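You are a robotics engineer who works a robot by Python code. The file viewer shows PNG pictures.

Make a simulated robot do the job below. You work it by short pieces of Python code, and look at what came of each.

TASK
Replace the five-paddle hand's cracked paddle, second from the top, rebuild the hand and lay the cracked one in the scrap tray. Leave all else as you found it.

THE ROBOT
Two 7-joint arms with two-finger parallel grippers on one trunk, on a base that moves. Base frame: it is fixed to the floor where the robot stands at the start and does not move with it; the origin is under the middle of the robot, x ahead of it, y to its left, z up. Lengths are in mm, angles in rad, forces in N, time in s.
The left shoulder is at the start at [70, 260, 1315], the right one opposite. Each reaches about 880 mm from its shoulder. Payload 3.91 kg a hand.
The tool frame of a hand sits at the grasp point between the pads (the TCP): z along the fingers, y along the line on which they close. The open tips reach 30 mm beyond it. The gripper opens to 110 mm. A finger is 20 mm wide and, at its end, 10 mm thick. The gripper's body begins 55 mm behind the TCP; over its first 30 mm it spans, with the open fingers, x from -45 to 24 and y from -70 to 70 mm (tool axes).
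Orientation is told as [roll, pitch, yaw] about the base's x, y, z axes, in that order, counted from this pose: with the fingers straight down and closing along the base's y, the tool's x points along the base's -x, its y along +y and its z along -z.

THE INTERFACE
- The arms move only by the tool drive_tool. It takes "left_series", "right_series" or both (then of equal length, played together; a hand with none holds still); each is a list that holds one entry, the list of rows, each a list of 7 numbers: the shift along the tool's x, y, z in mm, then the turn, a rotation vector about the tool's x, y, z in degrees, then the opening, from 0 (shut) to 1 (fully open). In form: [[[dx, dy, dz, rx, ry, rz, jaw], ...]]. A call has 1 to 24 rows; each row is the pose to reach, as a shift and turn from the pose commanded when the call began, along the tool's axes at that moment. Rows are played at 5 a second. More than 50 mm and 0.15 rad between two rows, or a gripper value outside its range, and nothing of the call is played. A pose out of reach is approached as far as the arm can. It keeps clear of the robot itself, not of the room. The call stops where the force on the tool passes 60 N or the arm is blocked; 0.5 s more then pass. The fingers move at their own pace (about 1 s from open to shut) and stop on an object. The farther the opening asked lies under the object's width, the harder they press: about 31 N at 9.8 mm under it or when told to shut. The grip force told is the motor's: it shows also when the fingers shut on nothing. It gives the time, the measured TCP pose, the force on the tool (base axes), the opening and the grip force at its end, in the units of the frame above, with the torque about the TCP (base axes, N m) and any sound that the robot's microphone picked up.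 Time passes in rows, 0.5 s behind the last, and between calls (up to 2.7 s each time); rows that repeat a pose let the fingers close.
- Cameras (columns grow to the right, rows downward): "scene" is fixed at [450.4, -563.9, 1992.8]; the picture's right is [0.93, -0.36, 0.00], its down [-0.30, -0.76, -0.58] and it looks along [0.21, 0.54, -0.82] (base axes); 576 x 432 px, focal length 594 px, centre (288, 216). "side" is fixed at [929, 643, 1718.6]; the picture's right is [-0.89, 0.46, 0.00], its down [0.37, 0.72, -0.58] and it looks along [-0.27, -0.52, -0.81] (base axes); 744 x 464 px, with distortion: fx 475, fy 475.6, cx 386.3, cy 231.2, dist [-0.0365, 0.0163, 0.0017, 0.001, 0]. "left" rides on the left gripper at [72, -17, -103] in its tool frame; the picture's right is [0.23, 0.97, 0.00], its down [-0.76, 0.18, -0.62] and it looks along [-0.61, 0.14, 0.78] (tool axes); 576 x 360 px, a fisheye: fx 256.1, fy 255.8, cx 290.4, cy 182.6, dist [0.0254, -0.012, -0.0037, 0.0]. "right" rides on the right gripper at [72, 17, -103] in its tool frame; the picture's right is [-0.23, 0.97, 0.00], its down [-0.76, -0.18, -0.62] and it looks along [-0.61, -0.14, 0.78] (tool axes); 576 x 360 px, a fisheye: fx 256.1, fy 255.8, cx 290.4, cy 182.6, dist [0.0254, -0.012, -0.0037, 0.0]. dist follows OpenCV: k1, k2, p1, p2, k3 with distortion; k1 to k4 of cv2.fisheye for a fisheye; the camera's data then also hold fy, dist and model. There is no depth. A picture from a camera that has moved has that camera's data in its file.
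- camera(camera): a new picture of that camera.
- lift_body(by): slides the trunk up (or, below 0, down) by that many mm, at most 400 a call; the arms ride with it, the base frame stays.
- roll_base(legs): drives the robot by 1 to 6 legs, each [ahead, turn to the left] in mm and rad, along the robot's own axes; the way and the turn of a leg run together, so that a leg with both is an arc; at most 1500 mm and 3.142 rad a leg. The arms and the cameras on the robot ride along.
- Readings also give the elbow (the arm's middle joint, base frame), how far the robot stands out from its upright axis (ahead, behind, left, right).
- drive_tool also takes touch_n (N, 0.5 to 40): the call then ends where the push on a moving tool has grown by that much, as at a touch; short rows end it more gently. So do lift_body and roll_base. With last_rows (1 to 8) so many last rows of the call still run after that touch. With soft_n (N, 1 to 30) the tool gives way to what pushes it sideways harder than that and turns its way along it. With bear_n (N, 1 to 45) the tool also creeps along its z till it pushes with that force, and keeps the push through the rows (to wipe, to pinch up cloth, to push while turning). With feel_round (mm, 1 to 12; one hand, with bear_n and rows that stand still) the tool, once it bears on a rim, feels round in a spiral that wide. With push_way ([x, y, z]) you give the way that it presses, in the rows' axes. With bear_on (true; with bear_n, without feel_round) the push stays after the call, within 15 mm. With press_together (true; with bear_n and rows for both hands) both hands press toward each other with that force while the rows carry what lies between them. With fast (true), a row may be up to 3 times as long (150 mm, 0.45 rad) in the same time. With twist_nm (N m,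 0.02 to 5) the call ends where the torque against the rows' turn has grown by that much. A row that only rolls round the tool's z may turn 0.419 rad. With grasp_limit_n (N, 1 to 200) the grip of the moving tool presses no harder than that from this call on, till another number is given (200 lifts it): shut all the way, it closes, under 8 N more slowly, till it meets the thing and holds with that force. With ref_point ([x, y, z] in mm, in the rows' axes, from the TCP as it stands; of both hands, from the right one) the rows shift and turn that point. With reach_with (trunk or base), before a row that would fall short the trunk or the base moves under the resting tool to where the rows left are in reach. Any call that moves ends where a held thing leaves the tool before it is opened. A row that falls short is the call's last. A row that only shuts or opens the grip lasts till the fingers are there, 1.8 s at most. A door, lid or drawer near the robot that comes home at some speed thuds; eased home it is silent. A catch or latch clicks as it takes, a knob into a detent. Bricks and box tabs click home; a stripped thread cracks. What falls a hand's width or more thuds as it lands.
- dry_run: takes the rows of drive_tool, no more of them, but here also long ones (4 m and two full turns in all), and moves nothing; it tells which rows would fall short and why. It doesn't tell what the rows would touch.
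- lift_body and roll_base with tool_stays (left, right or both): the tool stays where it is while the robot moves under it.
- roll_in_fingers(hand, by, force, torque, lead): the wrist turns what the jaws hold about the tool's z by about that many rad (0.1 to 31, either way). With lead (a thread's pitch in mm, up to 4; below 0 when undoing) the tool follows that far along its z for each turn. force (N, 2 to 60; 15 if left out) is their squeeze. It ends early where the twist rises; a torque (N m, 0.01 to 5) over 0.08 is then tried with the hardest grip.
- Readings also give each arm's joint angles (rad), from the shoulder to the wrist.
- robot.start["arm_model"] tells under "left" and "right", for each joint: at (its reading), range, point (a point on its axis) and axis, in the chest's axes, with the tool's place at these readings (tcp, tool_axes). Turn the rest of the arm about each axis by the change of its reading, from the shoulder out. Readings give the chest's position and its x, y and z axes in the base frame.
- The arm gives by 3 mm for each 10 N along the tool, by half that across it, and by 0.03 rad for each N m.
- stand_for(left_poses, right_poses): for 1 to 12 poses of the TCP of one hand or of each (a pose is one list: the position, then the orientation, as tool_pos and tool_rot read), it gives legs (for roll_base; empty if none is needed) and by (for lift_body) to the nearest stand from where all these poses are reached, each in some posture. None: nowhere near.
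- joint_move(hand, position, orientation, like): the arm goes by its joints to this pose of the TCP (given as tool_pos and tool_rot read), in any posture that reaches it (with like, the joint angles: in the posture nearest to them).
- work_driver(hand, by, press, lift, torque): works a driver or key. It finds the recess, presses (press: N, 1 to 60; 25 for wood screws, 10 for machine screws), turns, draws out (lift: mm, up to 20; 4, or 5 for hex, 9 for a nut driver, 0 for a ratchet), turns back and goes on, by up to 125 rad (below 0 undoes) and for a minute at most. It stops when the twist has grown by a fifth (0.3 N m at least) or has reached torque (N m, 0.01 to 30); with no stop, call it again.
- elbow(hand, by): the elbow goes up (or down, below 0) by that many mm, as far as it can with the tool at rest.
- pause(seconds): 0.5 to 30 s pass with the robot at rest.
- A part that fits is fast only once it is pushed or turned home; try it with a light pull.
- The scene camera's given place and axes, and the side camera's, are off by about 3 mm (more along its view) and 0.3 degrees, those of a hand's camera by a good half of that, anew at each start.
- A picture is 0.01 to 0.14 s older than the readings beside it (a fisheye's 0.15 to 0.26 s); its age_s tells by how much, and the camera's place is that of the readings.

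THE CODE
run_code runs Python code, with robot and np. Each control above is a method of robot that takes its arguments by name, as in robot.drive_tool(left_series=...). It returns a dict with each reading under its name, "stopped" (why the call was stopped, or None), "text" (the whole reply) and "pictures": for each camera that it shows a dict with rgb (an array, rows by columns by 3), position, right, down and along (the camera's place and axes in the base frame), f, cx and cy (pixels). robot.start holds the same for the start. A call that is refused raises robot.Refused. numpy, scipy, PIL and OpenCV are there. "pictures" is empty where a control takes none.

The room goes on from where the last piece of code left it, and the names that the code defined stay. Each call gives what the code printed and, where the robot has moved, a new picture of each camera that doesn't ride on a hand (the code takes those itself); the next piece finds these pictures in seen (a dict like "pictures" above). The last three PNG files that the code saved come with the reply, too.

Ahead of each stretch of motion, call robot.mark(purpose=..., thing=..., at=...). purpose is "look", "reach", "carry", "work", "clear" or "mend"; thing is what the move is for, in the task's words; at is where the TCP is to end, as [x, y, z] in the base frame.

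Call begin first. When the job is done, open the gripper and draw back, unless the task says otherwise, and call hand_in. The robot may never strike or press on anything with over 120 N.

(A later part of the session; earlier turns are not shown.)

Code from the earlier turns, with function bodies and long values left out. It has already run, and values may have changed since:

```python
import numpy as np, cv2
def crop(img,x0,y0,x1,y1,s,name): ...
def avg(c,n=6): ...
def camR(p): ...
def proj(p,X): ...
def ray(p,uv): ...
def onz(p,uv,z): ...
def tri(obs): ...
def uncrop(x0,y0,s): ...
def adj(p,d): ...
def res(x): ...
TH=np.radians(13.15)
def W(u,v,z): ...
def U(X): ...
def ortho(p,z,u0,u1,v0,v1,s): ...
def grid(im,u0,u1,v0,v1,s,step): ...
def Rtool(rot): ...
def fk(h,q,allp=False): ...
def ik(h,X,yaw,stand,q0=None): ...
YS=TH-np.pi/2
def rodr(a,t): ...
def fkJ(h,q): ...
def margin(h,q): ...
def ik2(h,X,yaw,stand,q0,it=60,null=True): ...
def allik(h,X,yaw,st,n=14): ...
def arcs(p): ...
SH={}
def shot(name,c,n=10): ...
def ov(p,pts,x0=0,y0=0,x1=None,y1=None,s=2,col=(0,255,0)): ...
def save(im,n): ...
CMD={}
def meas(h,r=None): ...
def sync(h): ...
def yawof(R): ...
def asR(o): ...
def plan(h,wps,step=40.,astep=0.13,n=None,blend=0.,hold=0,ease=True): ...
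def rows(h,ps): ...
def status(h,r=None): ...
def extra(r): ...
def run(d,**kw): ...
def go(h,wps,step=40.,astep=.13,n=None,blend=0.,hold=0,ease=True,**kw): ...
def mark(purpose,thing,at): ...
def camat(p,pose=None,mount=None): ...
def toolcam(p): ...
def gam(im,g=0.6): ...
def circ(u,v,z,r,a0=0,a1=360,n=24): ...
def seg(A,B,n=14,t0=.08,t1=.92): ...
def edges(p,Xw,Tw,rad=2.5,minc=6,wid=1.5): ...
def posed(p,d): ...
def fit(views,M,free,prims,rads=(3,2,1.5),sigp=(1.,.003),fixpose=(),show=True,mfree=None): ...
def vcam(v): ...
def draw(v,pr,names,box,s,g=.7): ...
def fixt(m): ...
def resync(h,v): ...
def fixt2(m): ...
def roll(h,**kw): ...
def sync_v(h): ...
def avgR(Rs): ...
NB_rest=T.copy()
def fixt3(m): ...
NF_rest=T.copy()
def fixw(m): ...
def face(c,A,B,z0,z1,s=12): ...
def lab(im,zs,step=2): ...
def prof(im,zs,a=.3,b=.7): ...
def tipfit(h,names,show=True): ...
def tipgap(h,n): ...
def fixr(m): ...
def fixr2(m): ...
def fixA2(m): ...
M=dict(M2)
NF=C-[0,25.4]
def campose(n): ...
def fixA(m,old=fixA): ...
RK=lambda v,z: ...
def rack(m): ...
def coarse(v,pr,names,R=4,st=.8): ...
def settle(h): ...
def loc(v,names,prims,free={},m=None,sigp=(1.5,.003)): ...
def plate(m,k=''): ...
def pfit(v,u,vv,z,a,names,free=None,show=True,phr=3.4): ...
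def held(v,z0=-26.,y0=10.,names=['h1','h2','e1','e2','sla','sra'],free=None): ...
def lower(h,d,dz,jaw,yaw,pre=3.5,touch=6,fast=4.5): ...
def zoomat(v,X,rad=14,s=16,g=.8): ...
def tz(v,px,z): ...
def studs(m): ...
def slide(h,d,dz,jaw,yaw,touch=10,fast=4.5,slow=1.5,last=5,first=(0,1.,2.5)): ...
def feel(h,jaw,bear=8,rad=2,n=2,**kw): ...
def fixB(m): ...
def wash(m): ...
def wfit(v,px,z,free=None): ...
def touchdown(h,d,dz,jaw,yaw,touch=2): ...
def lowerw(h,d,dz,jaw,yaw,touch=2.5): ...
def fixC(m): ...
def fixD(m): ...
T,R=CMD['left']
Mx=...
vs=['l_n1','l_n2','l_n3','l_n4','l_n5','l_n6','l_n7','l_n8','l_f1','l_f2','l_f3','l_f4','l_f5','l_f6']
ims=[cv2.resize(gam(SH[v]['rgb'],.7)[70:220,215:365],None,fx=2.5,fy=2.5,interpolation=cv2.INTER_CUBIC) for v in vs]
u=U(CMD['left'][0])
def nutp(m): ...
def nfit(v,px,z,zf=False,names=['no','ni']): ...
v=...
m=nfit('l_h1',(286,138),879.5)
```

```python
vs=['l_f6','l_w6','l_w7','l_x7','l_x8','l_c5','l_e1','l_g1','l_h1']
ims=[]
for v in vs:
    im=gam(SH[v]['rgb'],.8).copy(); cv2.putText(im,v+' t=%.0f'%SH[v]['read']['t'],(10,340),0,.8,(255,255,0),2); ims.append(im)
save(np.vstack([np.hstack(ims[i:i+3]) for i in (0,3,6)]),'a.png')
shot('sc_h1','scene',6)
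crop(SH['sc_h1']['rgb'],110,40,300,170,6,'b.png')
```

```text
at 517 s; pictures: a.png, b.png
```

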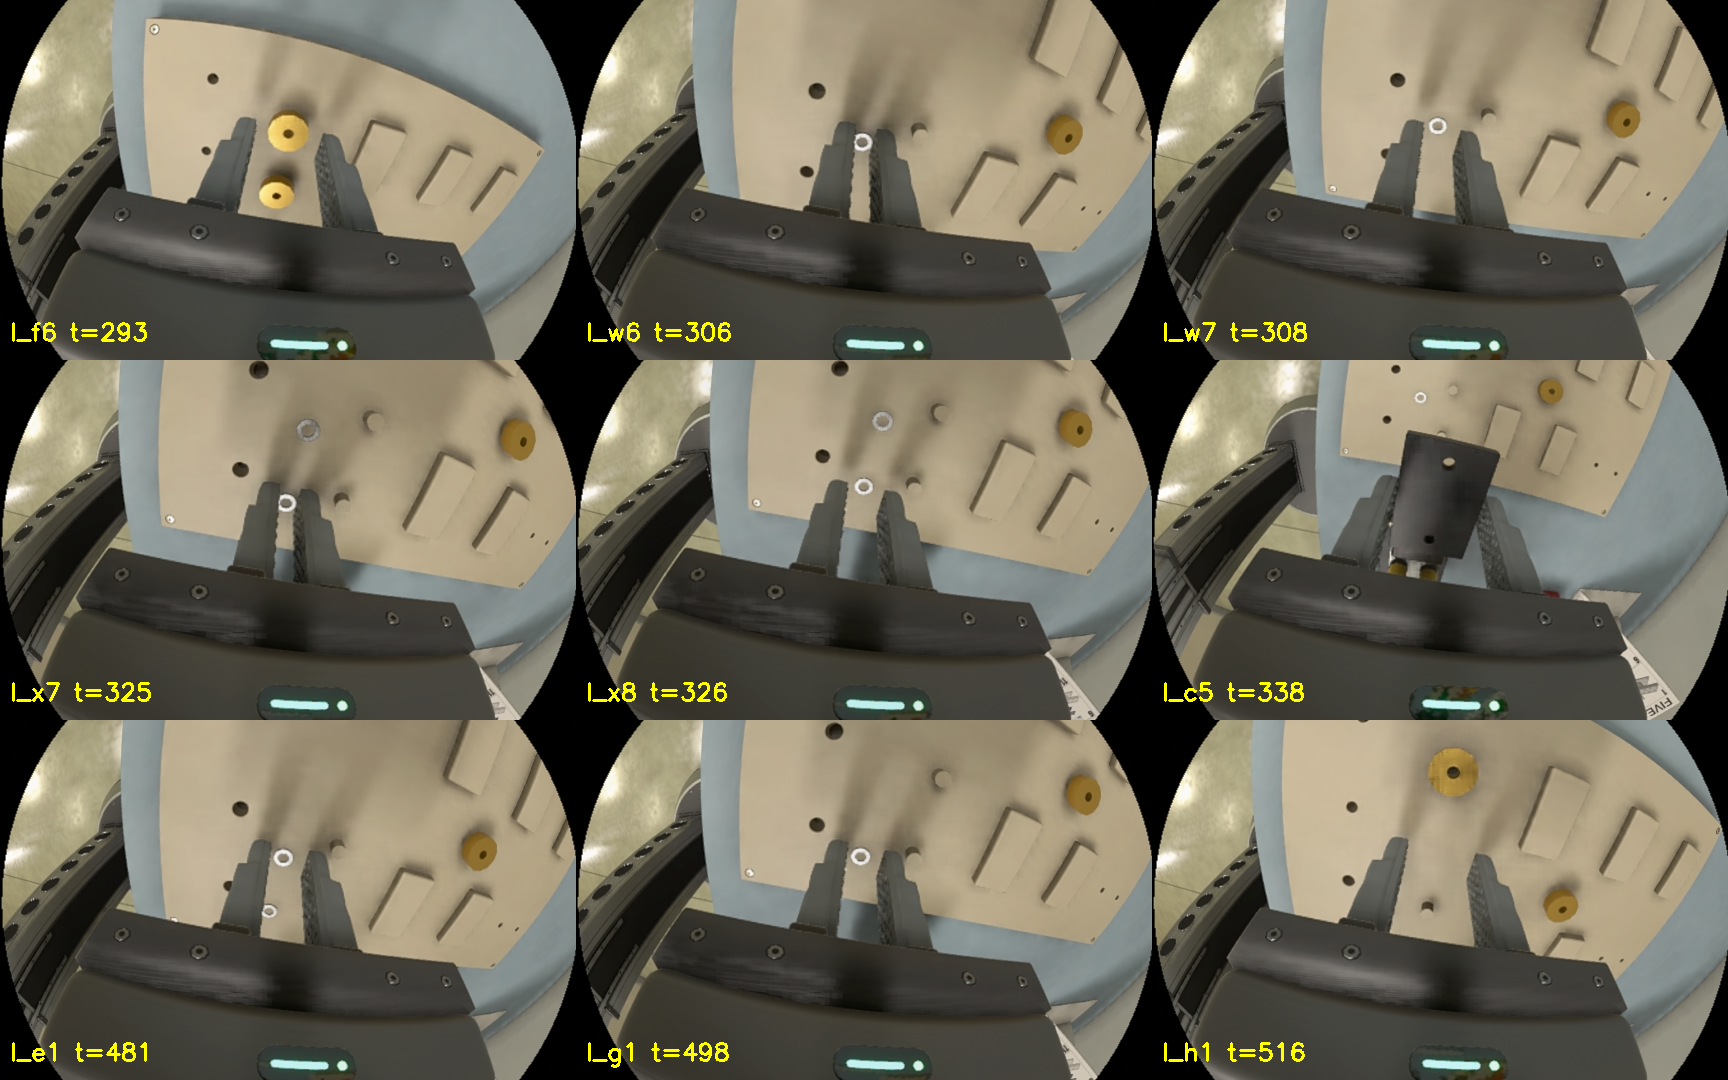

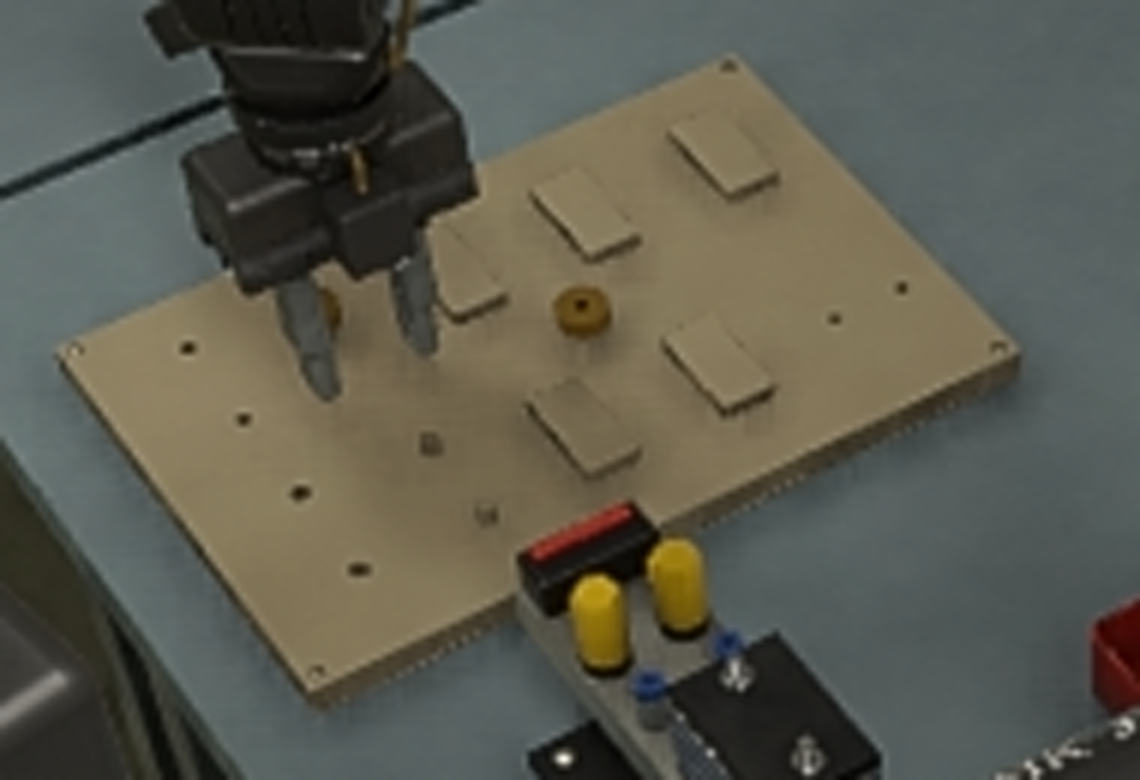

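```python
mFn=nfit('l_h1',(301,52),879.5); nfit('l_h1',(301,52),879.5,True)
mBn=nfit('l_h1',(410,186),879.5)
for v,px in [('l_e1',(483,134)),('l_g1',(511,76)),('l_w6',(492,136))]: nfit(v,px,879.5)
pr={k+'a':x for k,x in nutp(mFn).items()}; pr.update(nutp(mBn))
save(draw('l_h1',pr,list(pr),(240,10,460,230),5),'a.png')
vs=[v for v in ['r_f5','r_w3','r_w5','r_c2'] if v in SH]
save(np.hstack([cv2.resize(gam(SH[v]['rgb'],.7)[90:270,0:110],None,fx=4,fy=4,interpolation=cv2.INTER_CUBIC) for v in vs]),'b.png'); print([(v,SH[v]['read']['t']) for v in vs+['l_w1','l_w2']])
```

```text
l_h1 nut [708.79 538.14 879.5   12.56   3.19] tool [712.48 486.57 910.1 ] in tool [51.44 -3.9  30.79]
l_h1 nut [708.99 537.76 876.98  12.8    3.25] tool [712.48 486.57 910.1 ] in tool [51.05 -3.71 33.31]
l_h1 nut [808.99 468.79 879.5   12.6    3.04] tool [712.48 486.57 910.1 ] in tool [-17.74  96.42  30.92]
l_e1 nut [810.52 468.52 879.5   12.71   3.03] tool [687.33 426.41 903.6 ] in tool [ 42.19 123.12  24.26]
l_g1 nut [809.4  469.02 879.5   12.75   3.1 ] tool [684.28 382.15 905.6 ] in tool [ 87.03 125.07  25.77]
l_w6 nut [810.34 469.35 879.5   12.78   3.08] tool [685.19 425.17 896.  ] in tool [ 44.71 124.94  16.7 ]
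[('r_f5', 291.6), ('r_w3', 299.1), ('r_w5', 301.6), ('r_c2', 330.5), ('l_w1', 296.1), ('l_w2', 297.4)]
at 517 s; pictures: a.png, b.png
```

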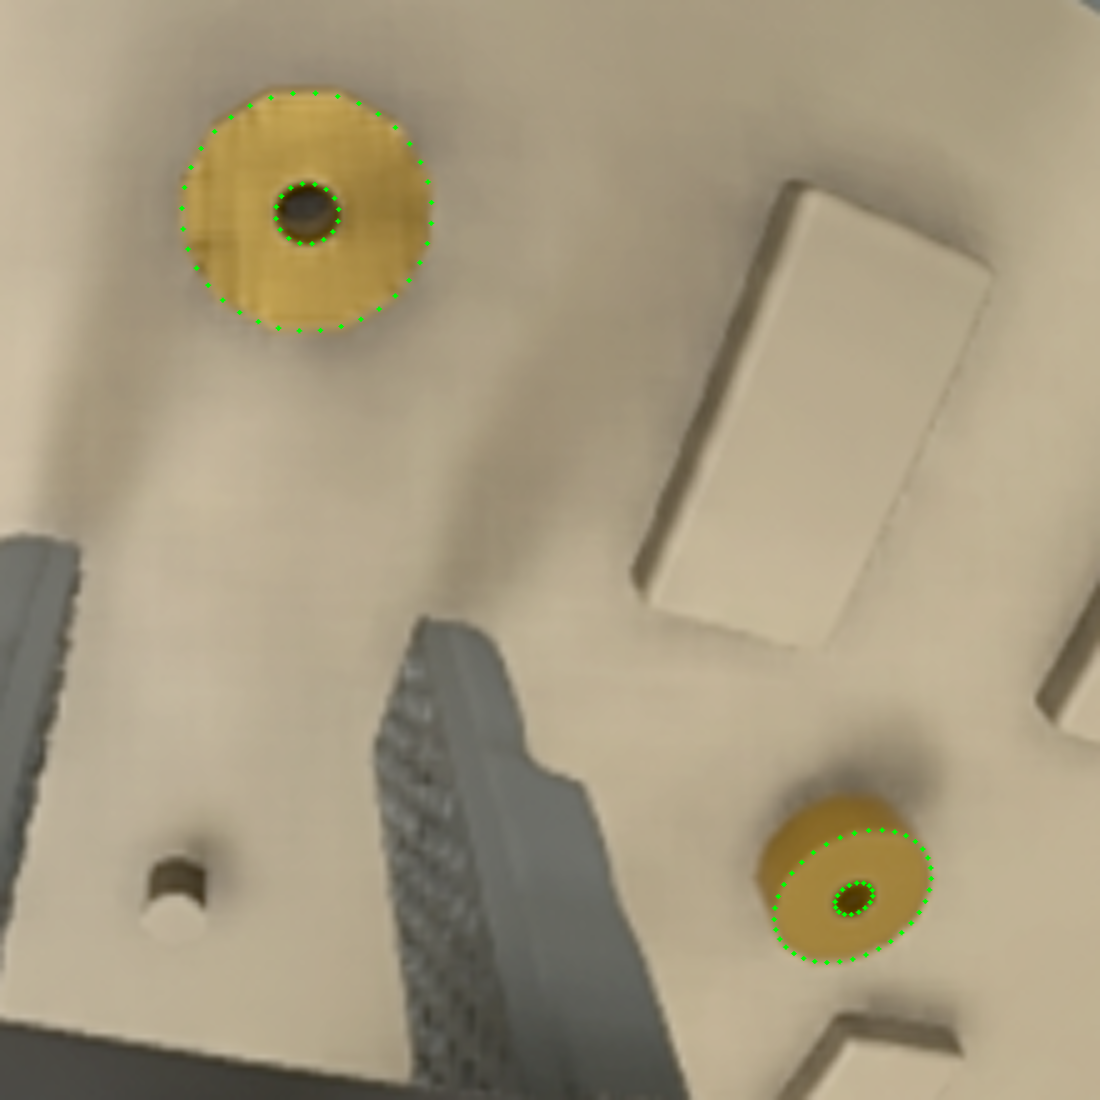

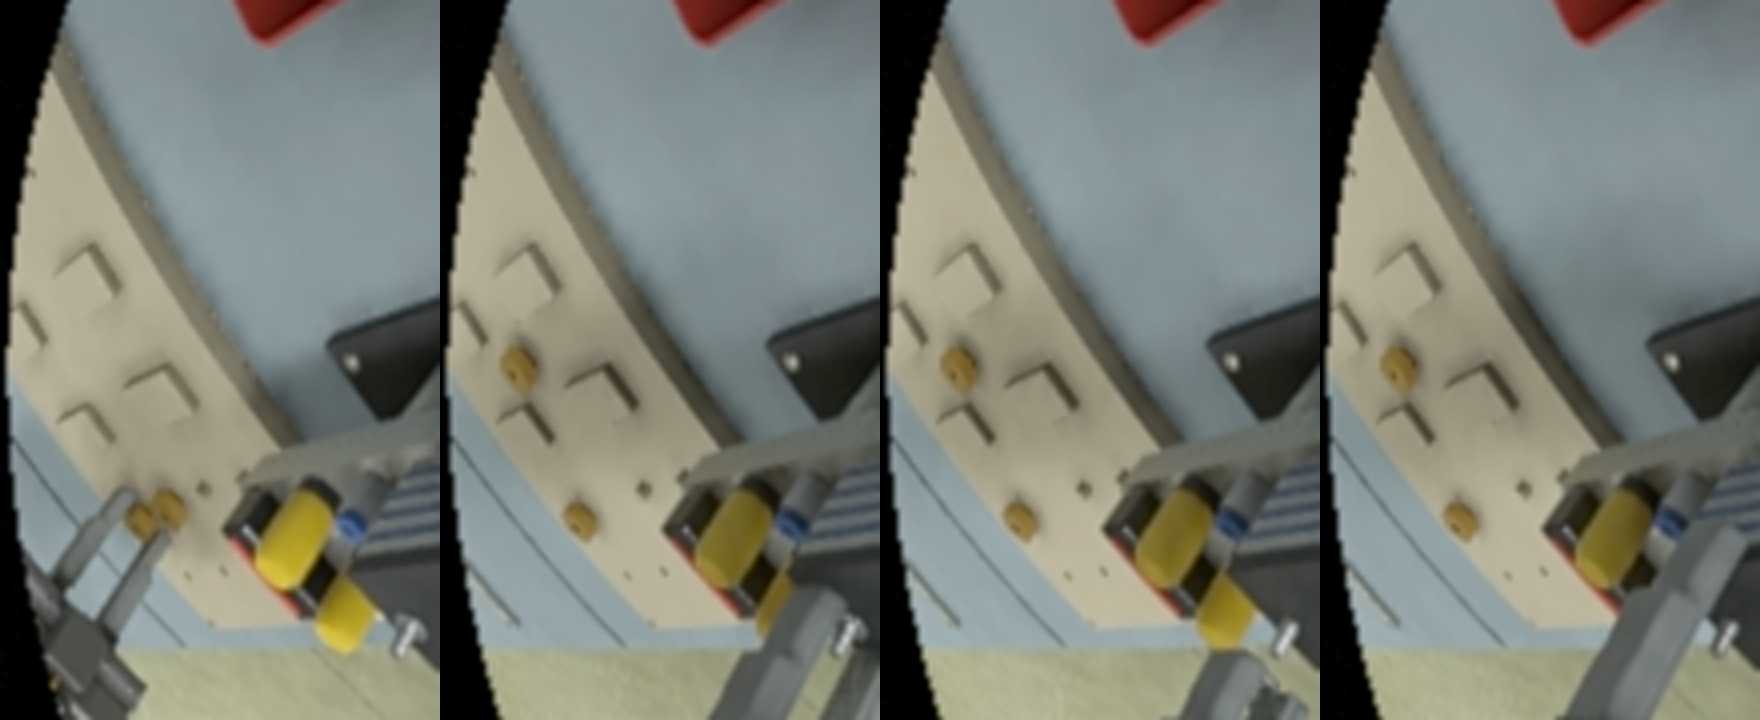

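```python
u=U(CMD['left'][0]); t=u+[-3.7,51.3,-12]
mark('reach','front thumb nut',W(*t))
go('left',[(W(t[0],u[1]+22,u[2]-1),YS,.34,11),(W(t[0],t[1]-4,t[2]+4),YS,.34,11),(W(*t),YS,.34,3)],blend=.6,hold=2)
shot('l_h2','left',8)
m=nfit('l_h2',(286,148),20.5,True)
save(draw('l_h2',nutp(m),['no','ni'],(220,80,360,220),6),'a.png')
```

```text
left t 518.8 uvz [708.63 537.79 899.4 ] rot [0.004, 0.004, -1.573] cmd [709.6 537.  900. ] F [ 0.52 -0.43 -0.3 ] T [ 0.02 -0.05 -0.01] w 37.5 g 0.0 q [ 1.51  0.79 -2.18  1.44 -0.91  0.03  0.51] stop: None
   > left_mean force: [0.17, 0.08, -0.14]
   > right_mean force: [0.09, -0.24, -0.15]
   > left joints allow a turn about the tool's z of: [3.665, -2.618]
l_h2 nut [709.13 538.37 879.44  12.8    3.15] tool [708.63 537.79 899.4 ] in tool [ 0.5   0.42 19.96]
at 519 s; pictures: scene, side, a.png
```

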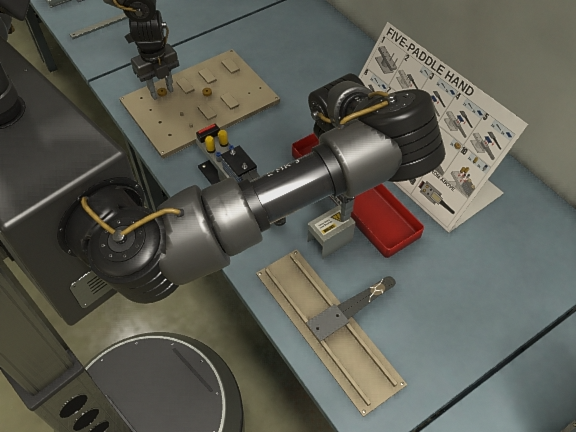

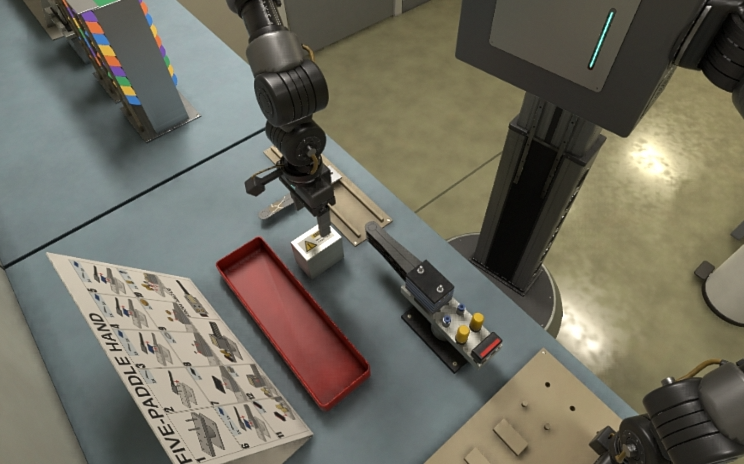

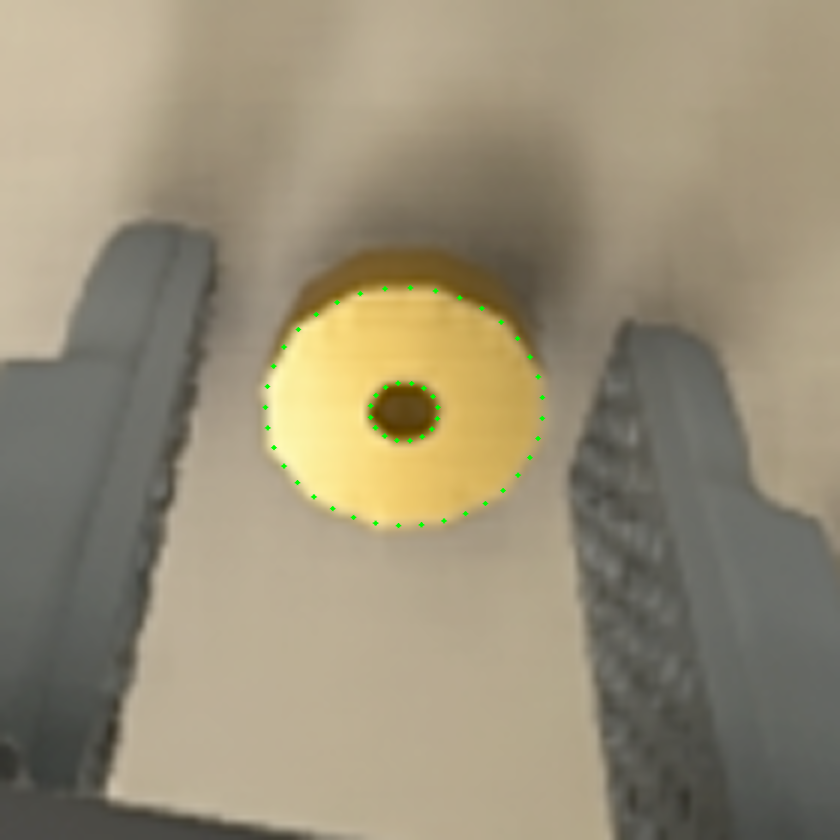

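```python
u=U(CMD['left'][0]); p=W(u[0]+.2,u[1]+.4,u[2])
run({'left':[(p,asR(YS),.34),(p,asR(YS),.185),(p,asR(YS),.185)]})
shot('l_h3','left',6); m=nfit('l_h3',(286,148),20.5,True)
T,R=SH['l_h3']['pose']; e=R.T@(W(m['pu'],m['pv_'],m['pz_'])-T)
tu,tv=NF[0]+1.3,NF[1]-e[0]
mark('carry','front thumb nut',W(tu,tv,1010))
go('left',[(W(u[0],u[1],915),YS,.185,9),(W(u[0],u[1]-15,985),YS,.185,30),(W(714,380,1040),YS,.185,40),(W(tu,tv+18,1040),YS,.185,36),(W(tu,tv,1029),YS,.185,10),(W(tu,tv,1022.5),YS,.185,3.5)],blend=.8,hold=2)
shot('l_h4','left',8)
def locF(v,extra=[]):
    SH[v]['d']=np.array([-.8,-.6,-1,0,0,0.])
    nn=['footn2','footf2','pf2','sc1','fend','cn2','cf2','wBf']+extra
    coarse(v,fixD(Mx),nn,R=3.2); SH[v]['d']=np.round(SH[v]['d'],3)+0.
    fit({v:nn},Mx,dict(cu=.3,cp=.004),fixD,rads=(2,1.5,1.5),sigp=(1.5,.003)); return nn
nn=locF('l_h4'); m=nfit('l_h4',(286,148),20.,True)
pr=fixD(Mx); pr.update(nutp(m))
save(draw('l_h4',pr,nn+['no','ni'],(200,0,380,180),6),'b.png')
```

```text
left t 520.0 uvz [710.2  538.35 899.6 ] rot [0.002, 0.003, -1.57] cmd [709.8 537.4 900. ] F [-0.16  0.65 -0.4 ] T [-0.01 -0.03  0.  ] w 25.2 g 14.2 q [ 1.51  0.78 -2.18  1.43 -0.92  0.04  0.51] stop: None
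   > left_mean force: [0.23, 0.22, 0.23]
   > right_mean force: [-0.07, 0.0, 0.01]
   > left joints allow a turn about the tool's z of: [3.665, -2.618]
l_h3 nut [710.3  538.69 879.96  12.8    3.15] tool [710.2  538.35 899.6 ] in tool [ 0.28  0.07 19.64]
left t 524.5 uvz [ 714.91  113.23 1019.7 ] rot [0.005, 0.003, -1.572] cmd [ 715.97  113.92 1022.5 ] F [-0.16 -0.68  0.2 ] T [-0.    0.03  0.  ] w 25.2 g 14.8 q [ 1.65 -0.01 -1.92  1.7  -1.22  0.04  1.53] stop: None
   > left_mean force: [0.21, 0.22, -0.47]
   > right_mean force: [-0.19, -0.01, -0.12]
   > left joints allow a turn about the tool's z of: [4.712, -1.396]
l_h4 tool [ 714.14  113.17 1019.14] rot [0.0046, 0.0055, -1.57] d [-0.76 -0.06 -0.56] footn2:14/0.11 footf2:9/0.09 pf2:8/0.11 sc1:16/0.52 fend:6/0.08 cn2:14/0.11 cf2:14/0.09 wBf:28/0.15
{'cu': 0.305, 'cp': -0.001}
l_h4 nut [714.29 113.63 999.65  12.8    3.11] tool [ 714.14  113.17 1019.14] in tool [ 0.35  0.06 19.49]
at 525 s; pictures: scene, side, b.png
```

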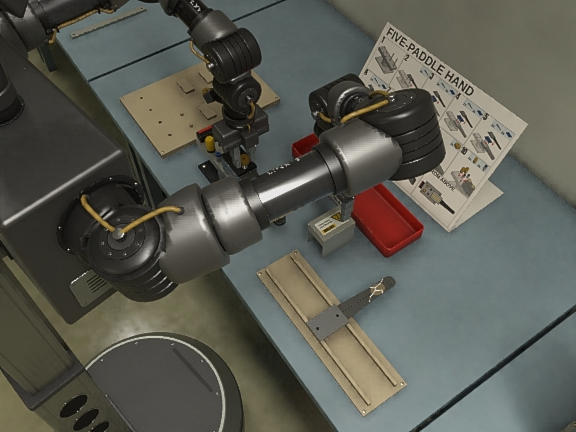

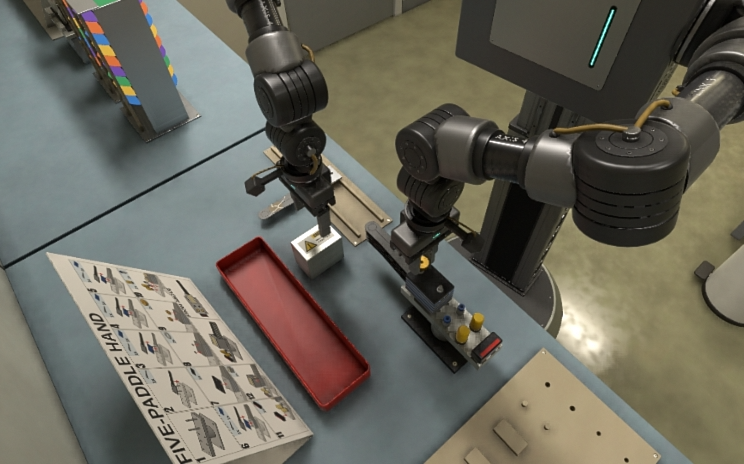

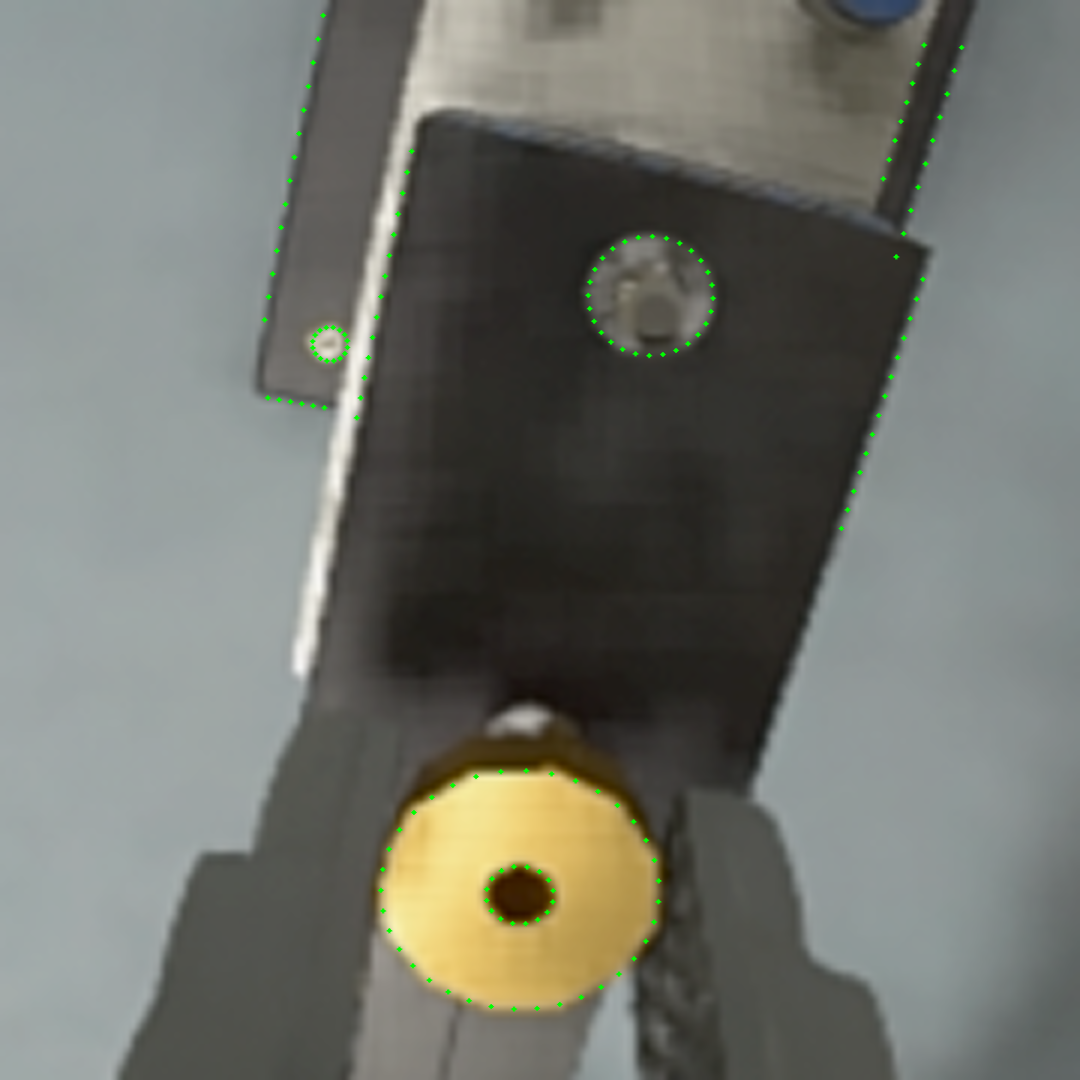

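```python
def lowern(h,d,dz,jaw,yaw,touch=3):
    u=U(CMD[h][0]); x,y=u[0]+d[0],u[1]+d[1]
    zs=[.2,1.,2.,3.]
    while zs[-1]<dz+3: zs.append(zs[-1]+1.4)
    r=run({h:[(W(x,y,u[2]-z),asR(yaw),jaw) for z in zs]},touch_n=touch)
    if r['stopped']:
        dzm=U(meas(h)[0])[2]-z0; CMD[h]=(W(x,y,u[2]+dzm),CMD[h][1])
    return r
z0=U(meas('left')[0])[2]
r=lowern('left',(.2,.45),9.7,.185,YS)
shot('l_h5','left',8)
nn=locF('l_h5'); m=nfit('l_h5',(286,148),20.,True)
pr=fixD(Mx); pr.update(nutp(m))
save(draw('l_h5',pr,['no'],(200,0,380,180),6),'b.png')
```

```text
left t 527.4 uvz [ 714.74  114.29 1008.6 ] rot [0.002, 0.004, -1.57] cmd [ 716.17  114.37 1009.7 ] F [-0.02 -0.51 -0.2 ] T [-0.03  0.04  0.02] w 25.2 g 14.5 q [ 1.63 -0.01 -1.93  1.68 -1.21  0.02  1.52] stop: stopped in row 11 (left hand): the force on the tool changed by as much as was asked; the commanded pose now lies on the row's line, as far along as the tool got
   > left joints allow a turn about the tool's z of: [4.712, -1.571]
   > stopped in row 11 (left hand): the force on the tool changed by as much as was asked; the commanded pose now lies on the row's line, as far along as the tool got
l_h5 tool [ 714.57  113.73 1008.22] rot [0.0033, 0.0053, -1.5694] d [-0.18 -0.56 -0.38] footn2:14/0.19 footf2:9/0.09 pf2:8/0.14 sc1:15/0.44 fend:6/0.11 cn2:14/0.14 cf2:14/0.10 wBf:28/0.26
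{'cu': 0.353, 'cp': -0.001}
l_h5 nut [714.68 114.   988.5   12.8    3.14] tool [ 714.57  113.73 1008.22] in tool [ 0.17  0.05 19.72]
at 527 s; pictures: scene, side, b.png
```

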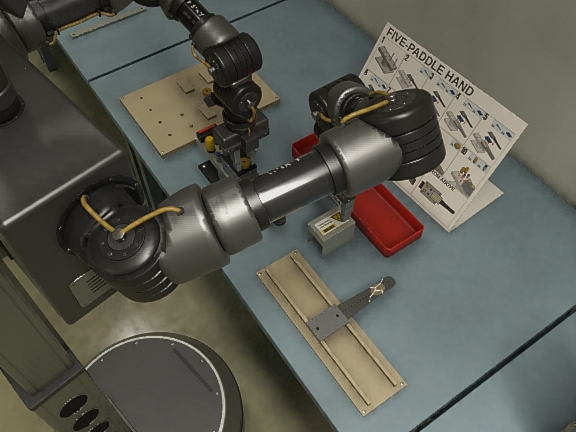

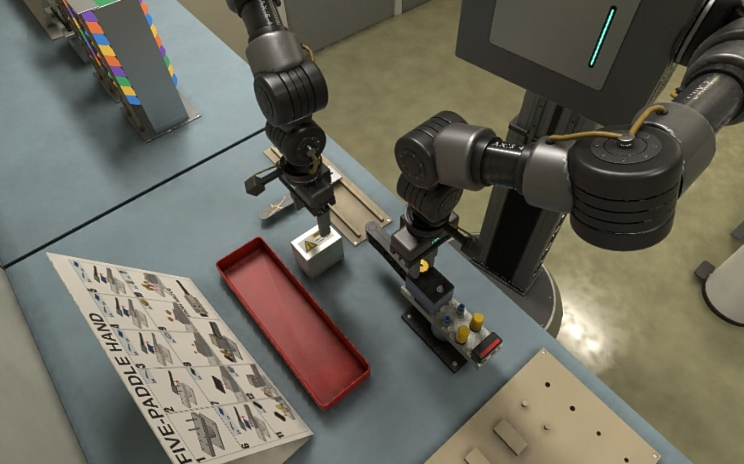

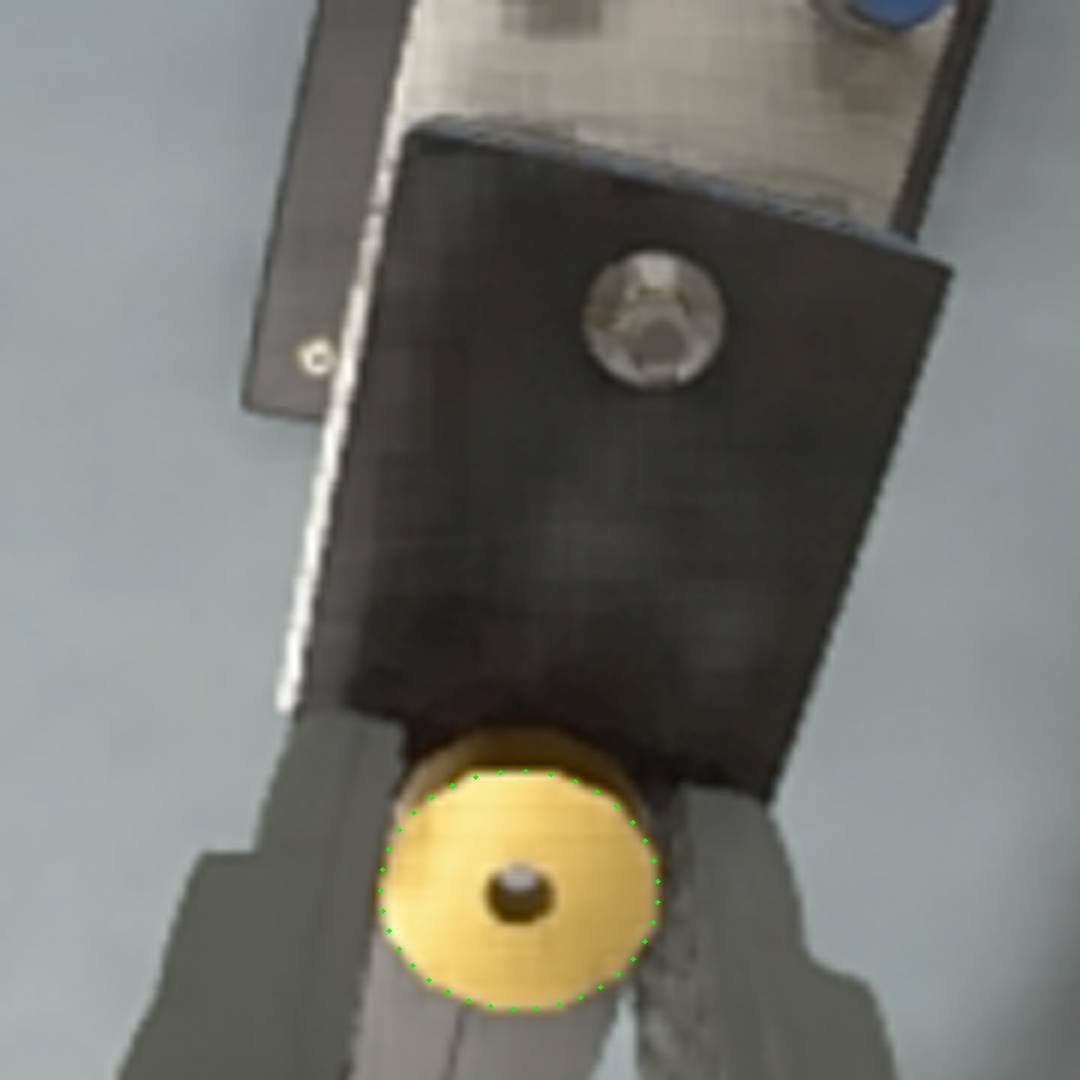

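```python
mark('work','front thumb nut',W(714.7,114.2,1004.8))
r=roll('left',by=31,lead=1.0,force=15)
shot('l_h6','left',8); shot('r_h6','right',6)
sync('left')
crop(gam(SH['l_h6']['rgb'],.7),180,20,400,220,5,'b.png')
```

```text
left t 586.1 uvz [ 715.91  114.02 1005.4 ] rot [-0.009, -0.005, 0.34] cmd [ 716.17  114.37 1011.4 ] F [0.38 0.73 1.1 ] T [ 0.02 -0.   -0.02] w 39.1 g 0.0 q [ 1.66 -0.02 -1.98  1.7  -1.15  0.03 -2.83] stop: None
   > left_mean force: [-0.23, 0.02, -0.3]
   > right_mean force: [0.03, 0.06, 0.09]
   > fingers rolled: 20.071
   > strokes: 7
at 586 s; pictures: scene, side, b.png
```

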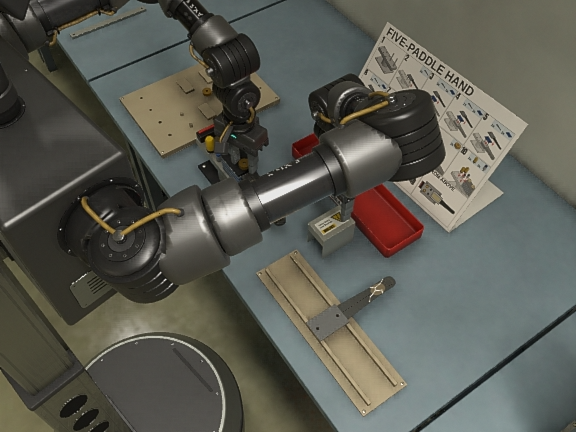

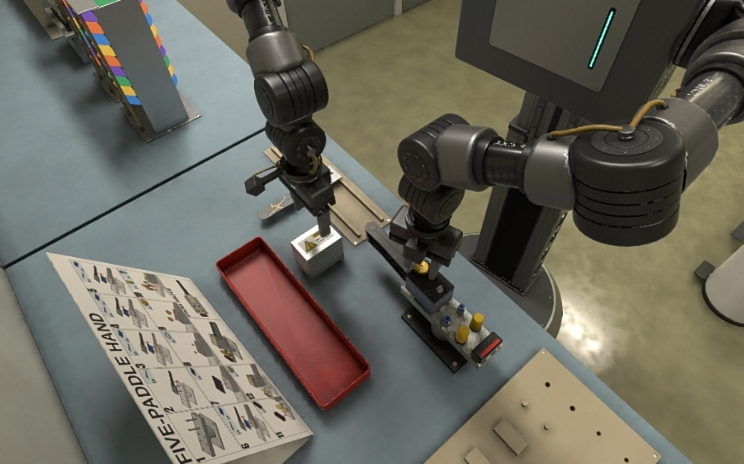

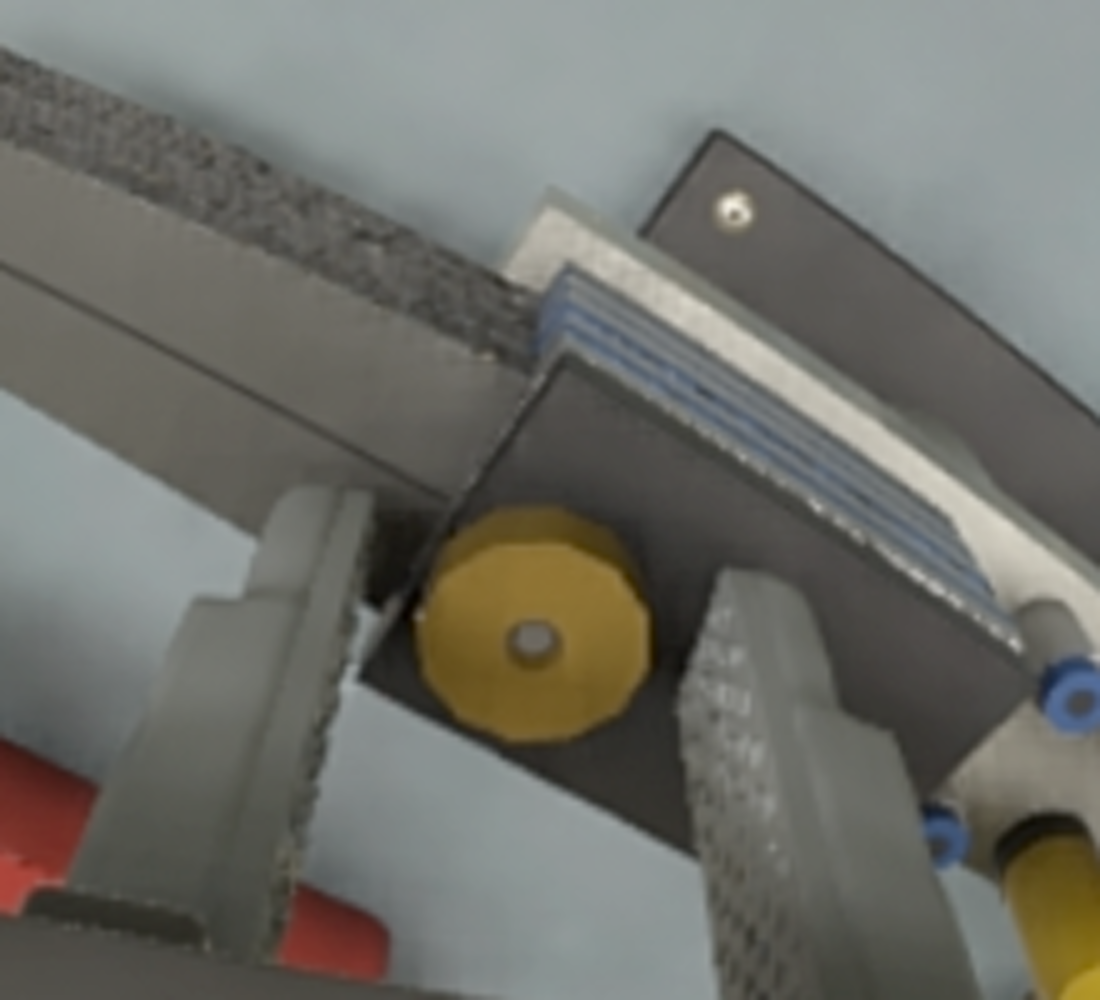

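```python
r=roll('left',by=14,lead=1.0,force=15,torque=.3)
shot('l_h7','left',8); shot('r_h7','right',6)
sync('left')
crop(gam(SH['l_h7']['rgb'],.7),180,20,400,220,5,'b.png')
```

```text
left t 620.7 uvz [ 716.34  113.2  1005.1 ] rot [0.002, 0.015, 1.948] cmd [ 715.91  114.02 1005.4 ] F [ 0.15 -0.24  1.1 ] T [-0.02 -0.01 -0.01] w 39.2 g 0.1 q [ 1.54  0.02 -1.79  1.66 -1.34 -0.06 -1.3 ] stop: the twist at the wrist rose to the torque asked for
   > left_mean force: [-0.17, -0.17, 0.09]
   > right_mean force: [-0.26, 0.0, 0.01]
   > fingers rolled: 4.992
   > strokes: 4
   > stopped: the twist at the wrist rose to the torque asked for
at 621 s; pictures: scene, side, b.png
```

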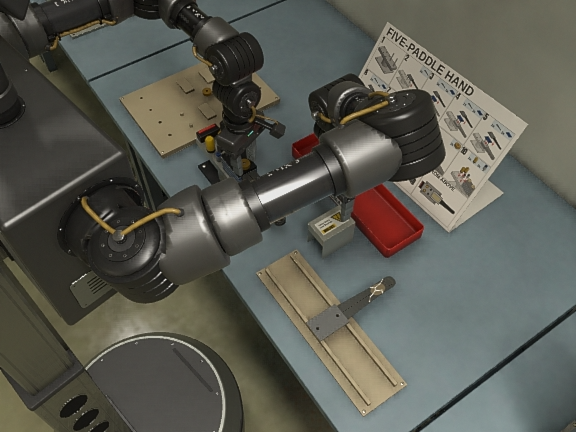

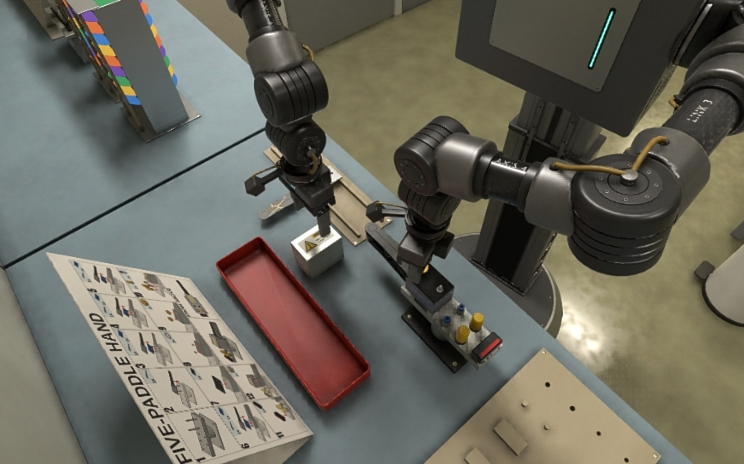

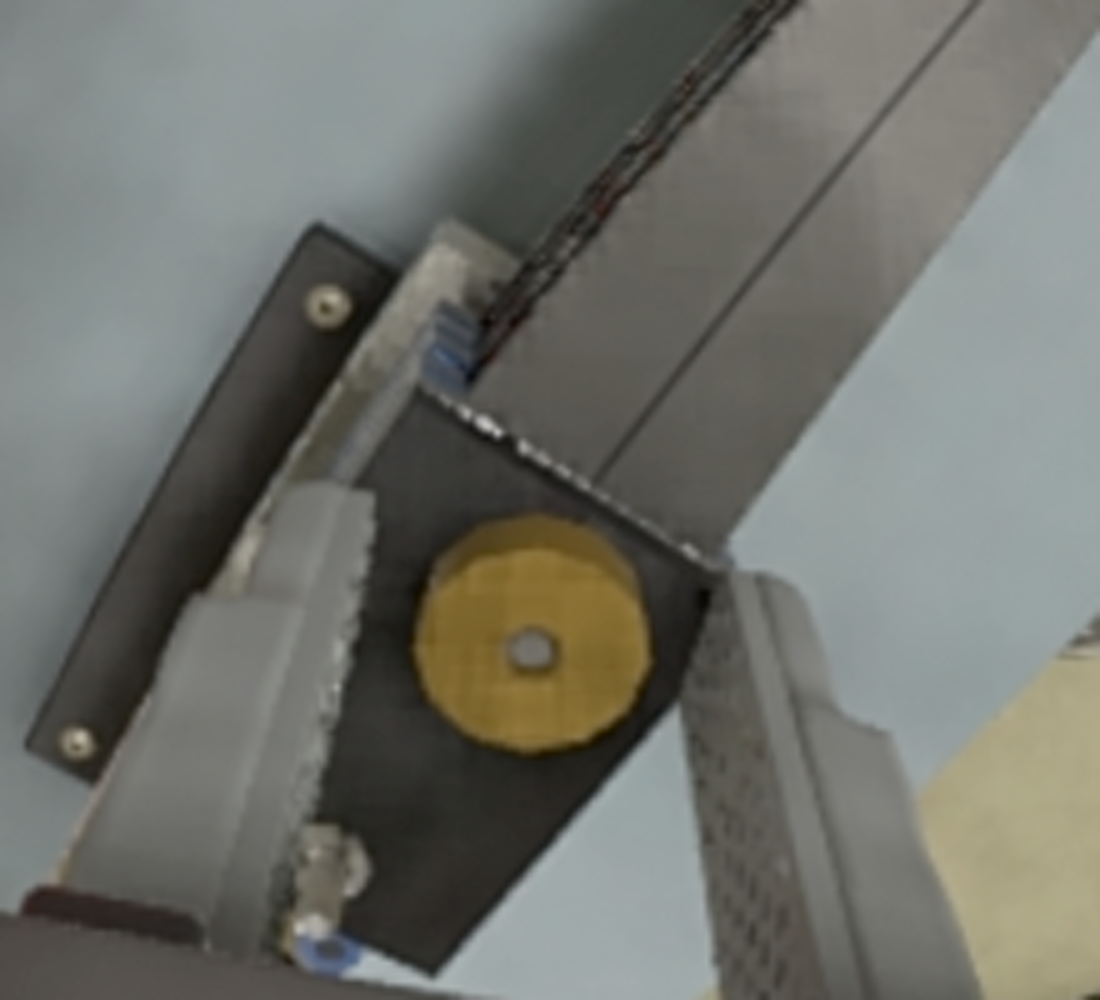

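```python
u=U(CMD['left'][0]); y0=yawof(CMD['left'][1]); print(y0-TH)
nb=np.array([809.8,468.8])
mark('reach','rear thumb nut',W(nb[0],nb[1],899.5))
ps=plan('left',[(W(u[0],u[1],1026),y0,.35,9),(W(745,230,1045),y0+.9,.34),(W(795,400,1015),y0+1.75,.34),(W(nb[0],nb[1]-4,955),y0+2.45,.34),(W(nb[0],nb[1],935),y0+2.68,.34,12)],astep=.14,blend=.8)
print(len(ps))
run({'left':ps})
shot('l_i1','left',6)
m=nfit('l_i1',(290,112),879.5)
save(draw('l_i1',nutp(m),['no','ni'],(180,20,400,220),5),'a.png')
```

```text
1.9484892033627457
23
left t 625.8 uvz [807.47 469.   933.8 ] rot [0.001, 0.001, -1.651] cmd [809.8 468.8 935. ] F [-0.14 -0.17  0.6 ] T [ 0.01  0.03 -0.04] w 38.6 g 0.0 q [ 1.44  0.53 -1.9   1.1  -1.17  0.07  0.35] stop: None
   > left joints allow a turn about the tool's z of: [3.665, -2.793]
l_i1 nut [809.03 478.01 879.5   11.62   3.35] tool [807.47 469.   933.8 ] in tool [ 9.06  0.78 54.31]
at 626 s; pictures: scene, side, a.png
```

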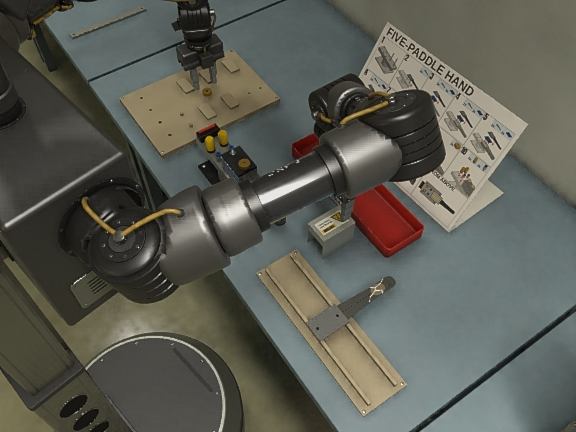

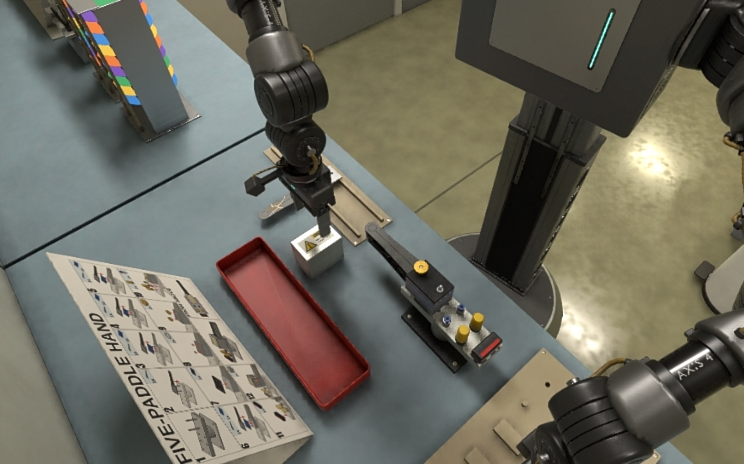

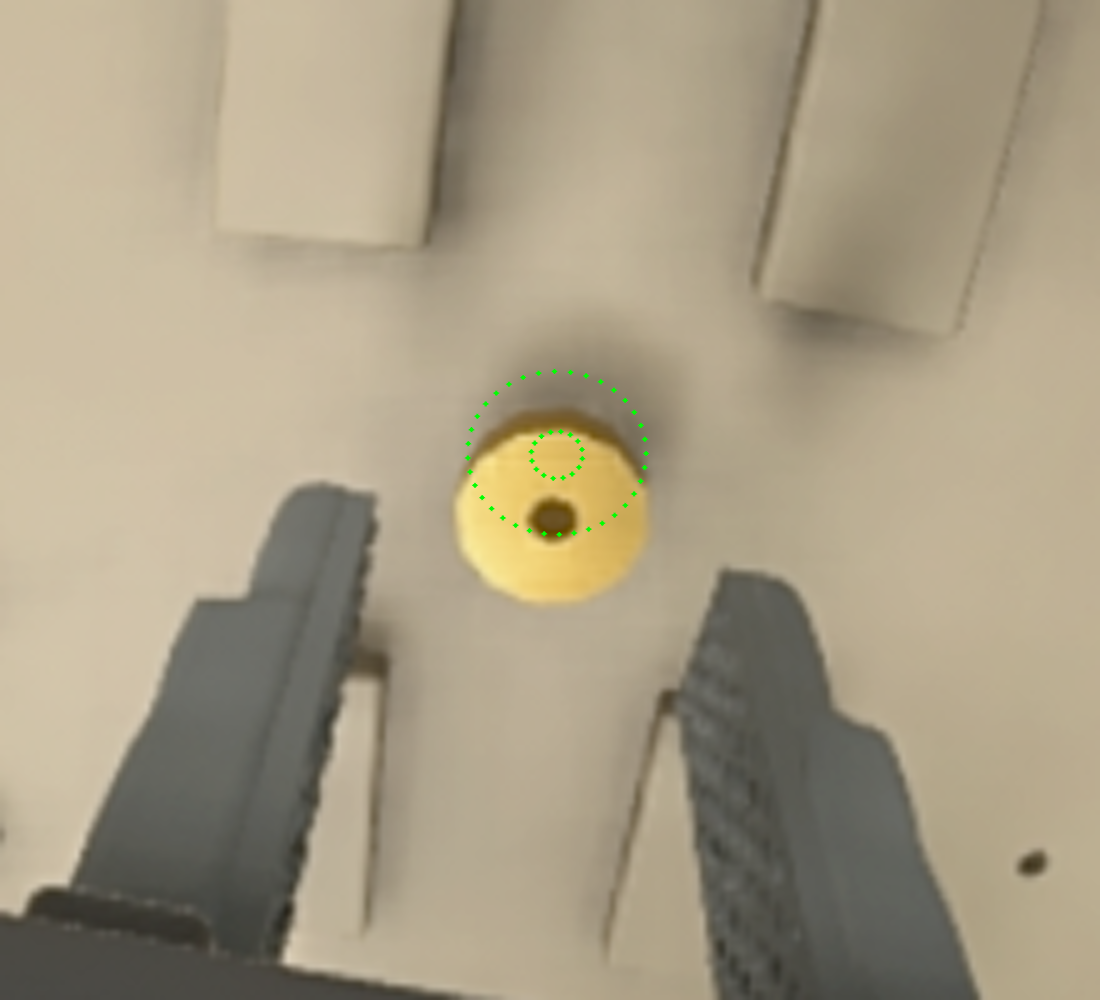

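```python
m=nfit('l_i1',(290,123.5),879.5); m2=nfit('l_i1',(290,123.5),879.5,True)
print(U(onz(vcam('l_i1'),(265,69),876)),U(onz(vcam('l_i1'),(332,78),876)),U(onz(vcam('l_i1'),(257,154),876)))
sync('left')
t=np.array([m2['pu'],m2['pv_'],899.3])
assert np.hypot(t[0]-809.8,t[1]-468.8)<3.5
go('left',[(W(t[0],t[1],912),YS,.34,11),(W(t[0],t[1],903),YS,.34,6),(W(*t),YS,.34,3)],hold=2,ease=False)
shot('l_i2','left',8)
m=nfit('l_i2',(286,148),20.,True)
save(draw('l_i2',nutp(m),['no','ni'],(220,80,360,220),6),'a.png')
```

```text
l_i1 nut [809.85 468.6  879.5   12.75   3.11] tool [807.47 469.   933.8 ] in tool [-0.26  2.34 54.3 ]
l_i1 nut [809.88 468.35 878.97  12.8    3.12] tool [807.47 469.   933.8 ] in tool [-0.51  2.4  54.83]
[789.17 502.61 876.  ] [831.5  503.23 876.  ] [789.55 439.   876.  ]
left t 627.2 uvz [810.64 469.39 900.1 ] rot [-0.002, -0.003, -1.569] cmd [809.88 468.35 899.3 ] F [-0.42 -0.93 -0.1 ] T [-0.01  0.01 -0.03] w 38.6 g 0.1 q [ 1.37  0.49 -1.89  0.99 -1.13  0.08  0.38] stop: None
   > left_mean force: [0.06, 0.24, -0.14]
   > right_mean force: [-0.04, 0.05, -0.25]
   > left joints allow a turn about the tool's z of: [3.665, -2.967]
l_i2 nut [810.3  469.64 878.71  12.8    3.16] tool [810.64 469.39 900.1 ] in tool [ 0.32 -0.29 21.39]
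at 627 s; pictures: scene, side, a.png
```

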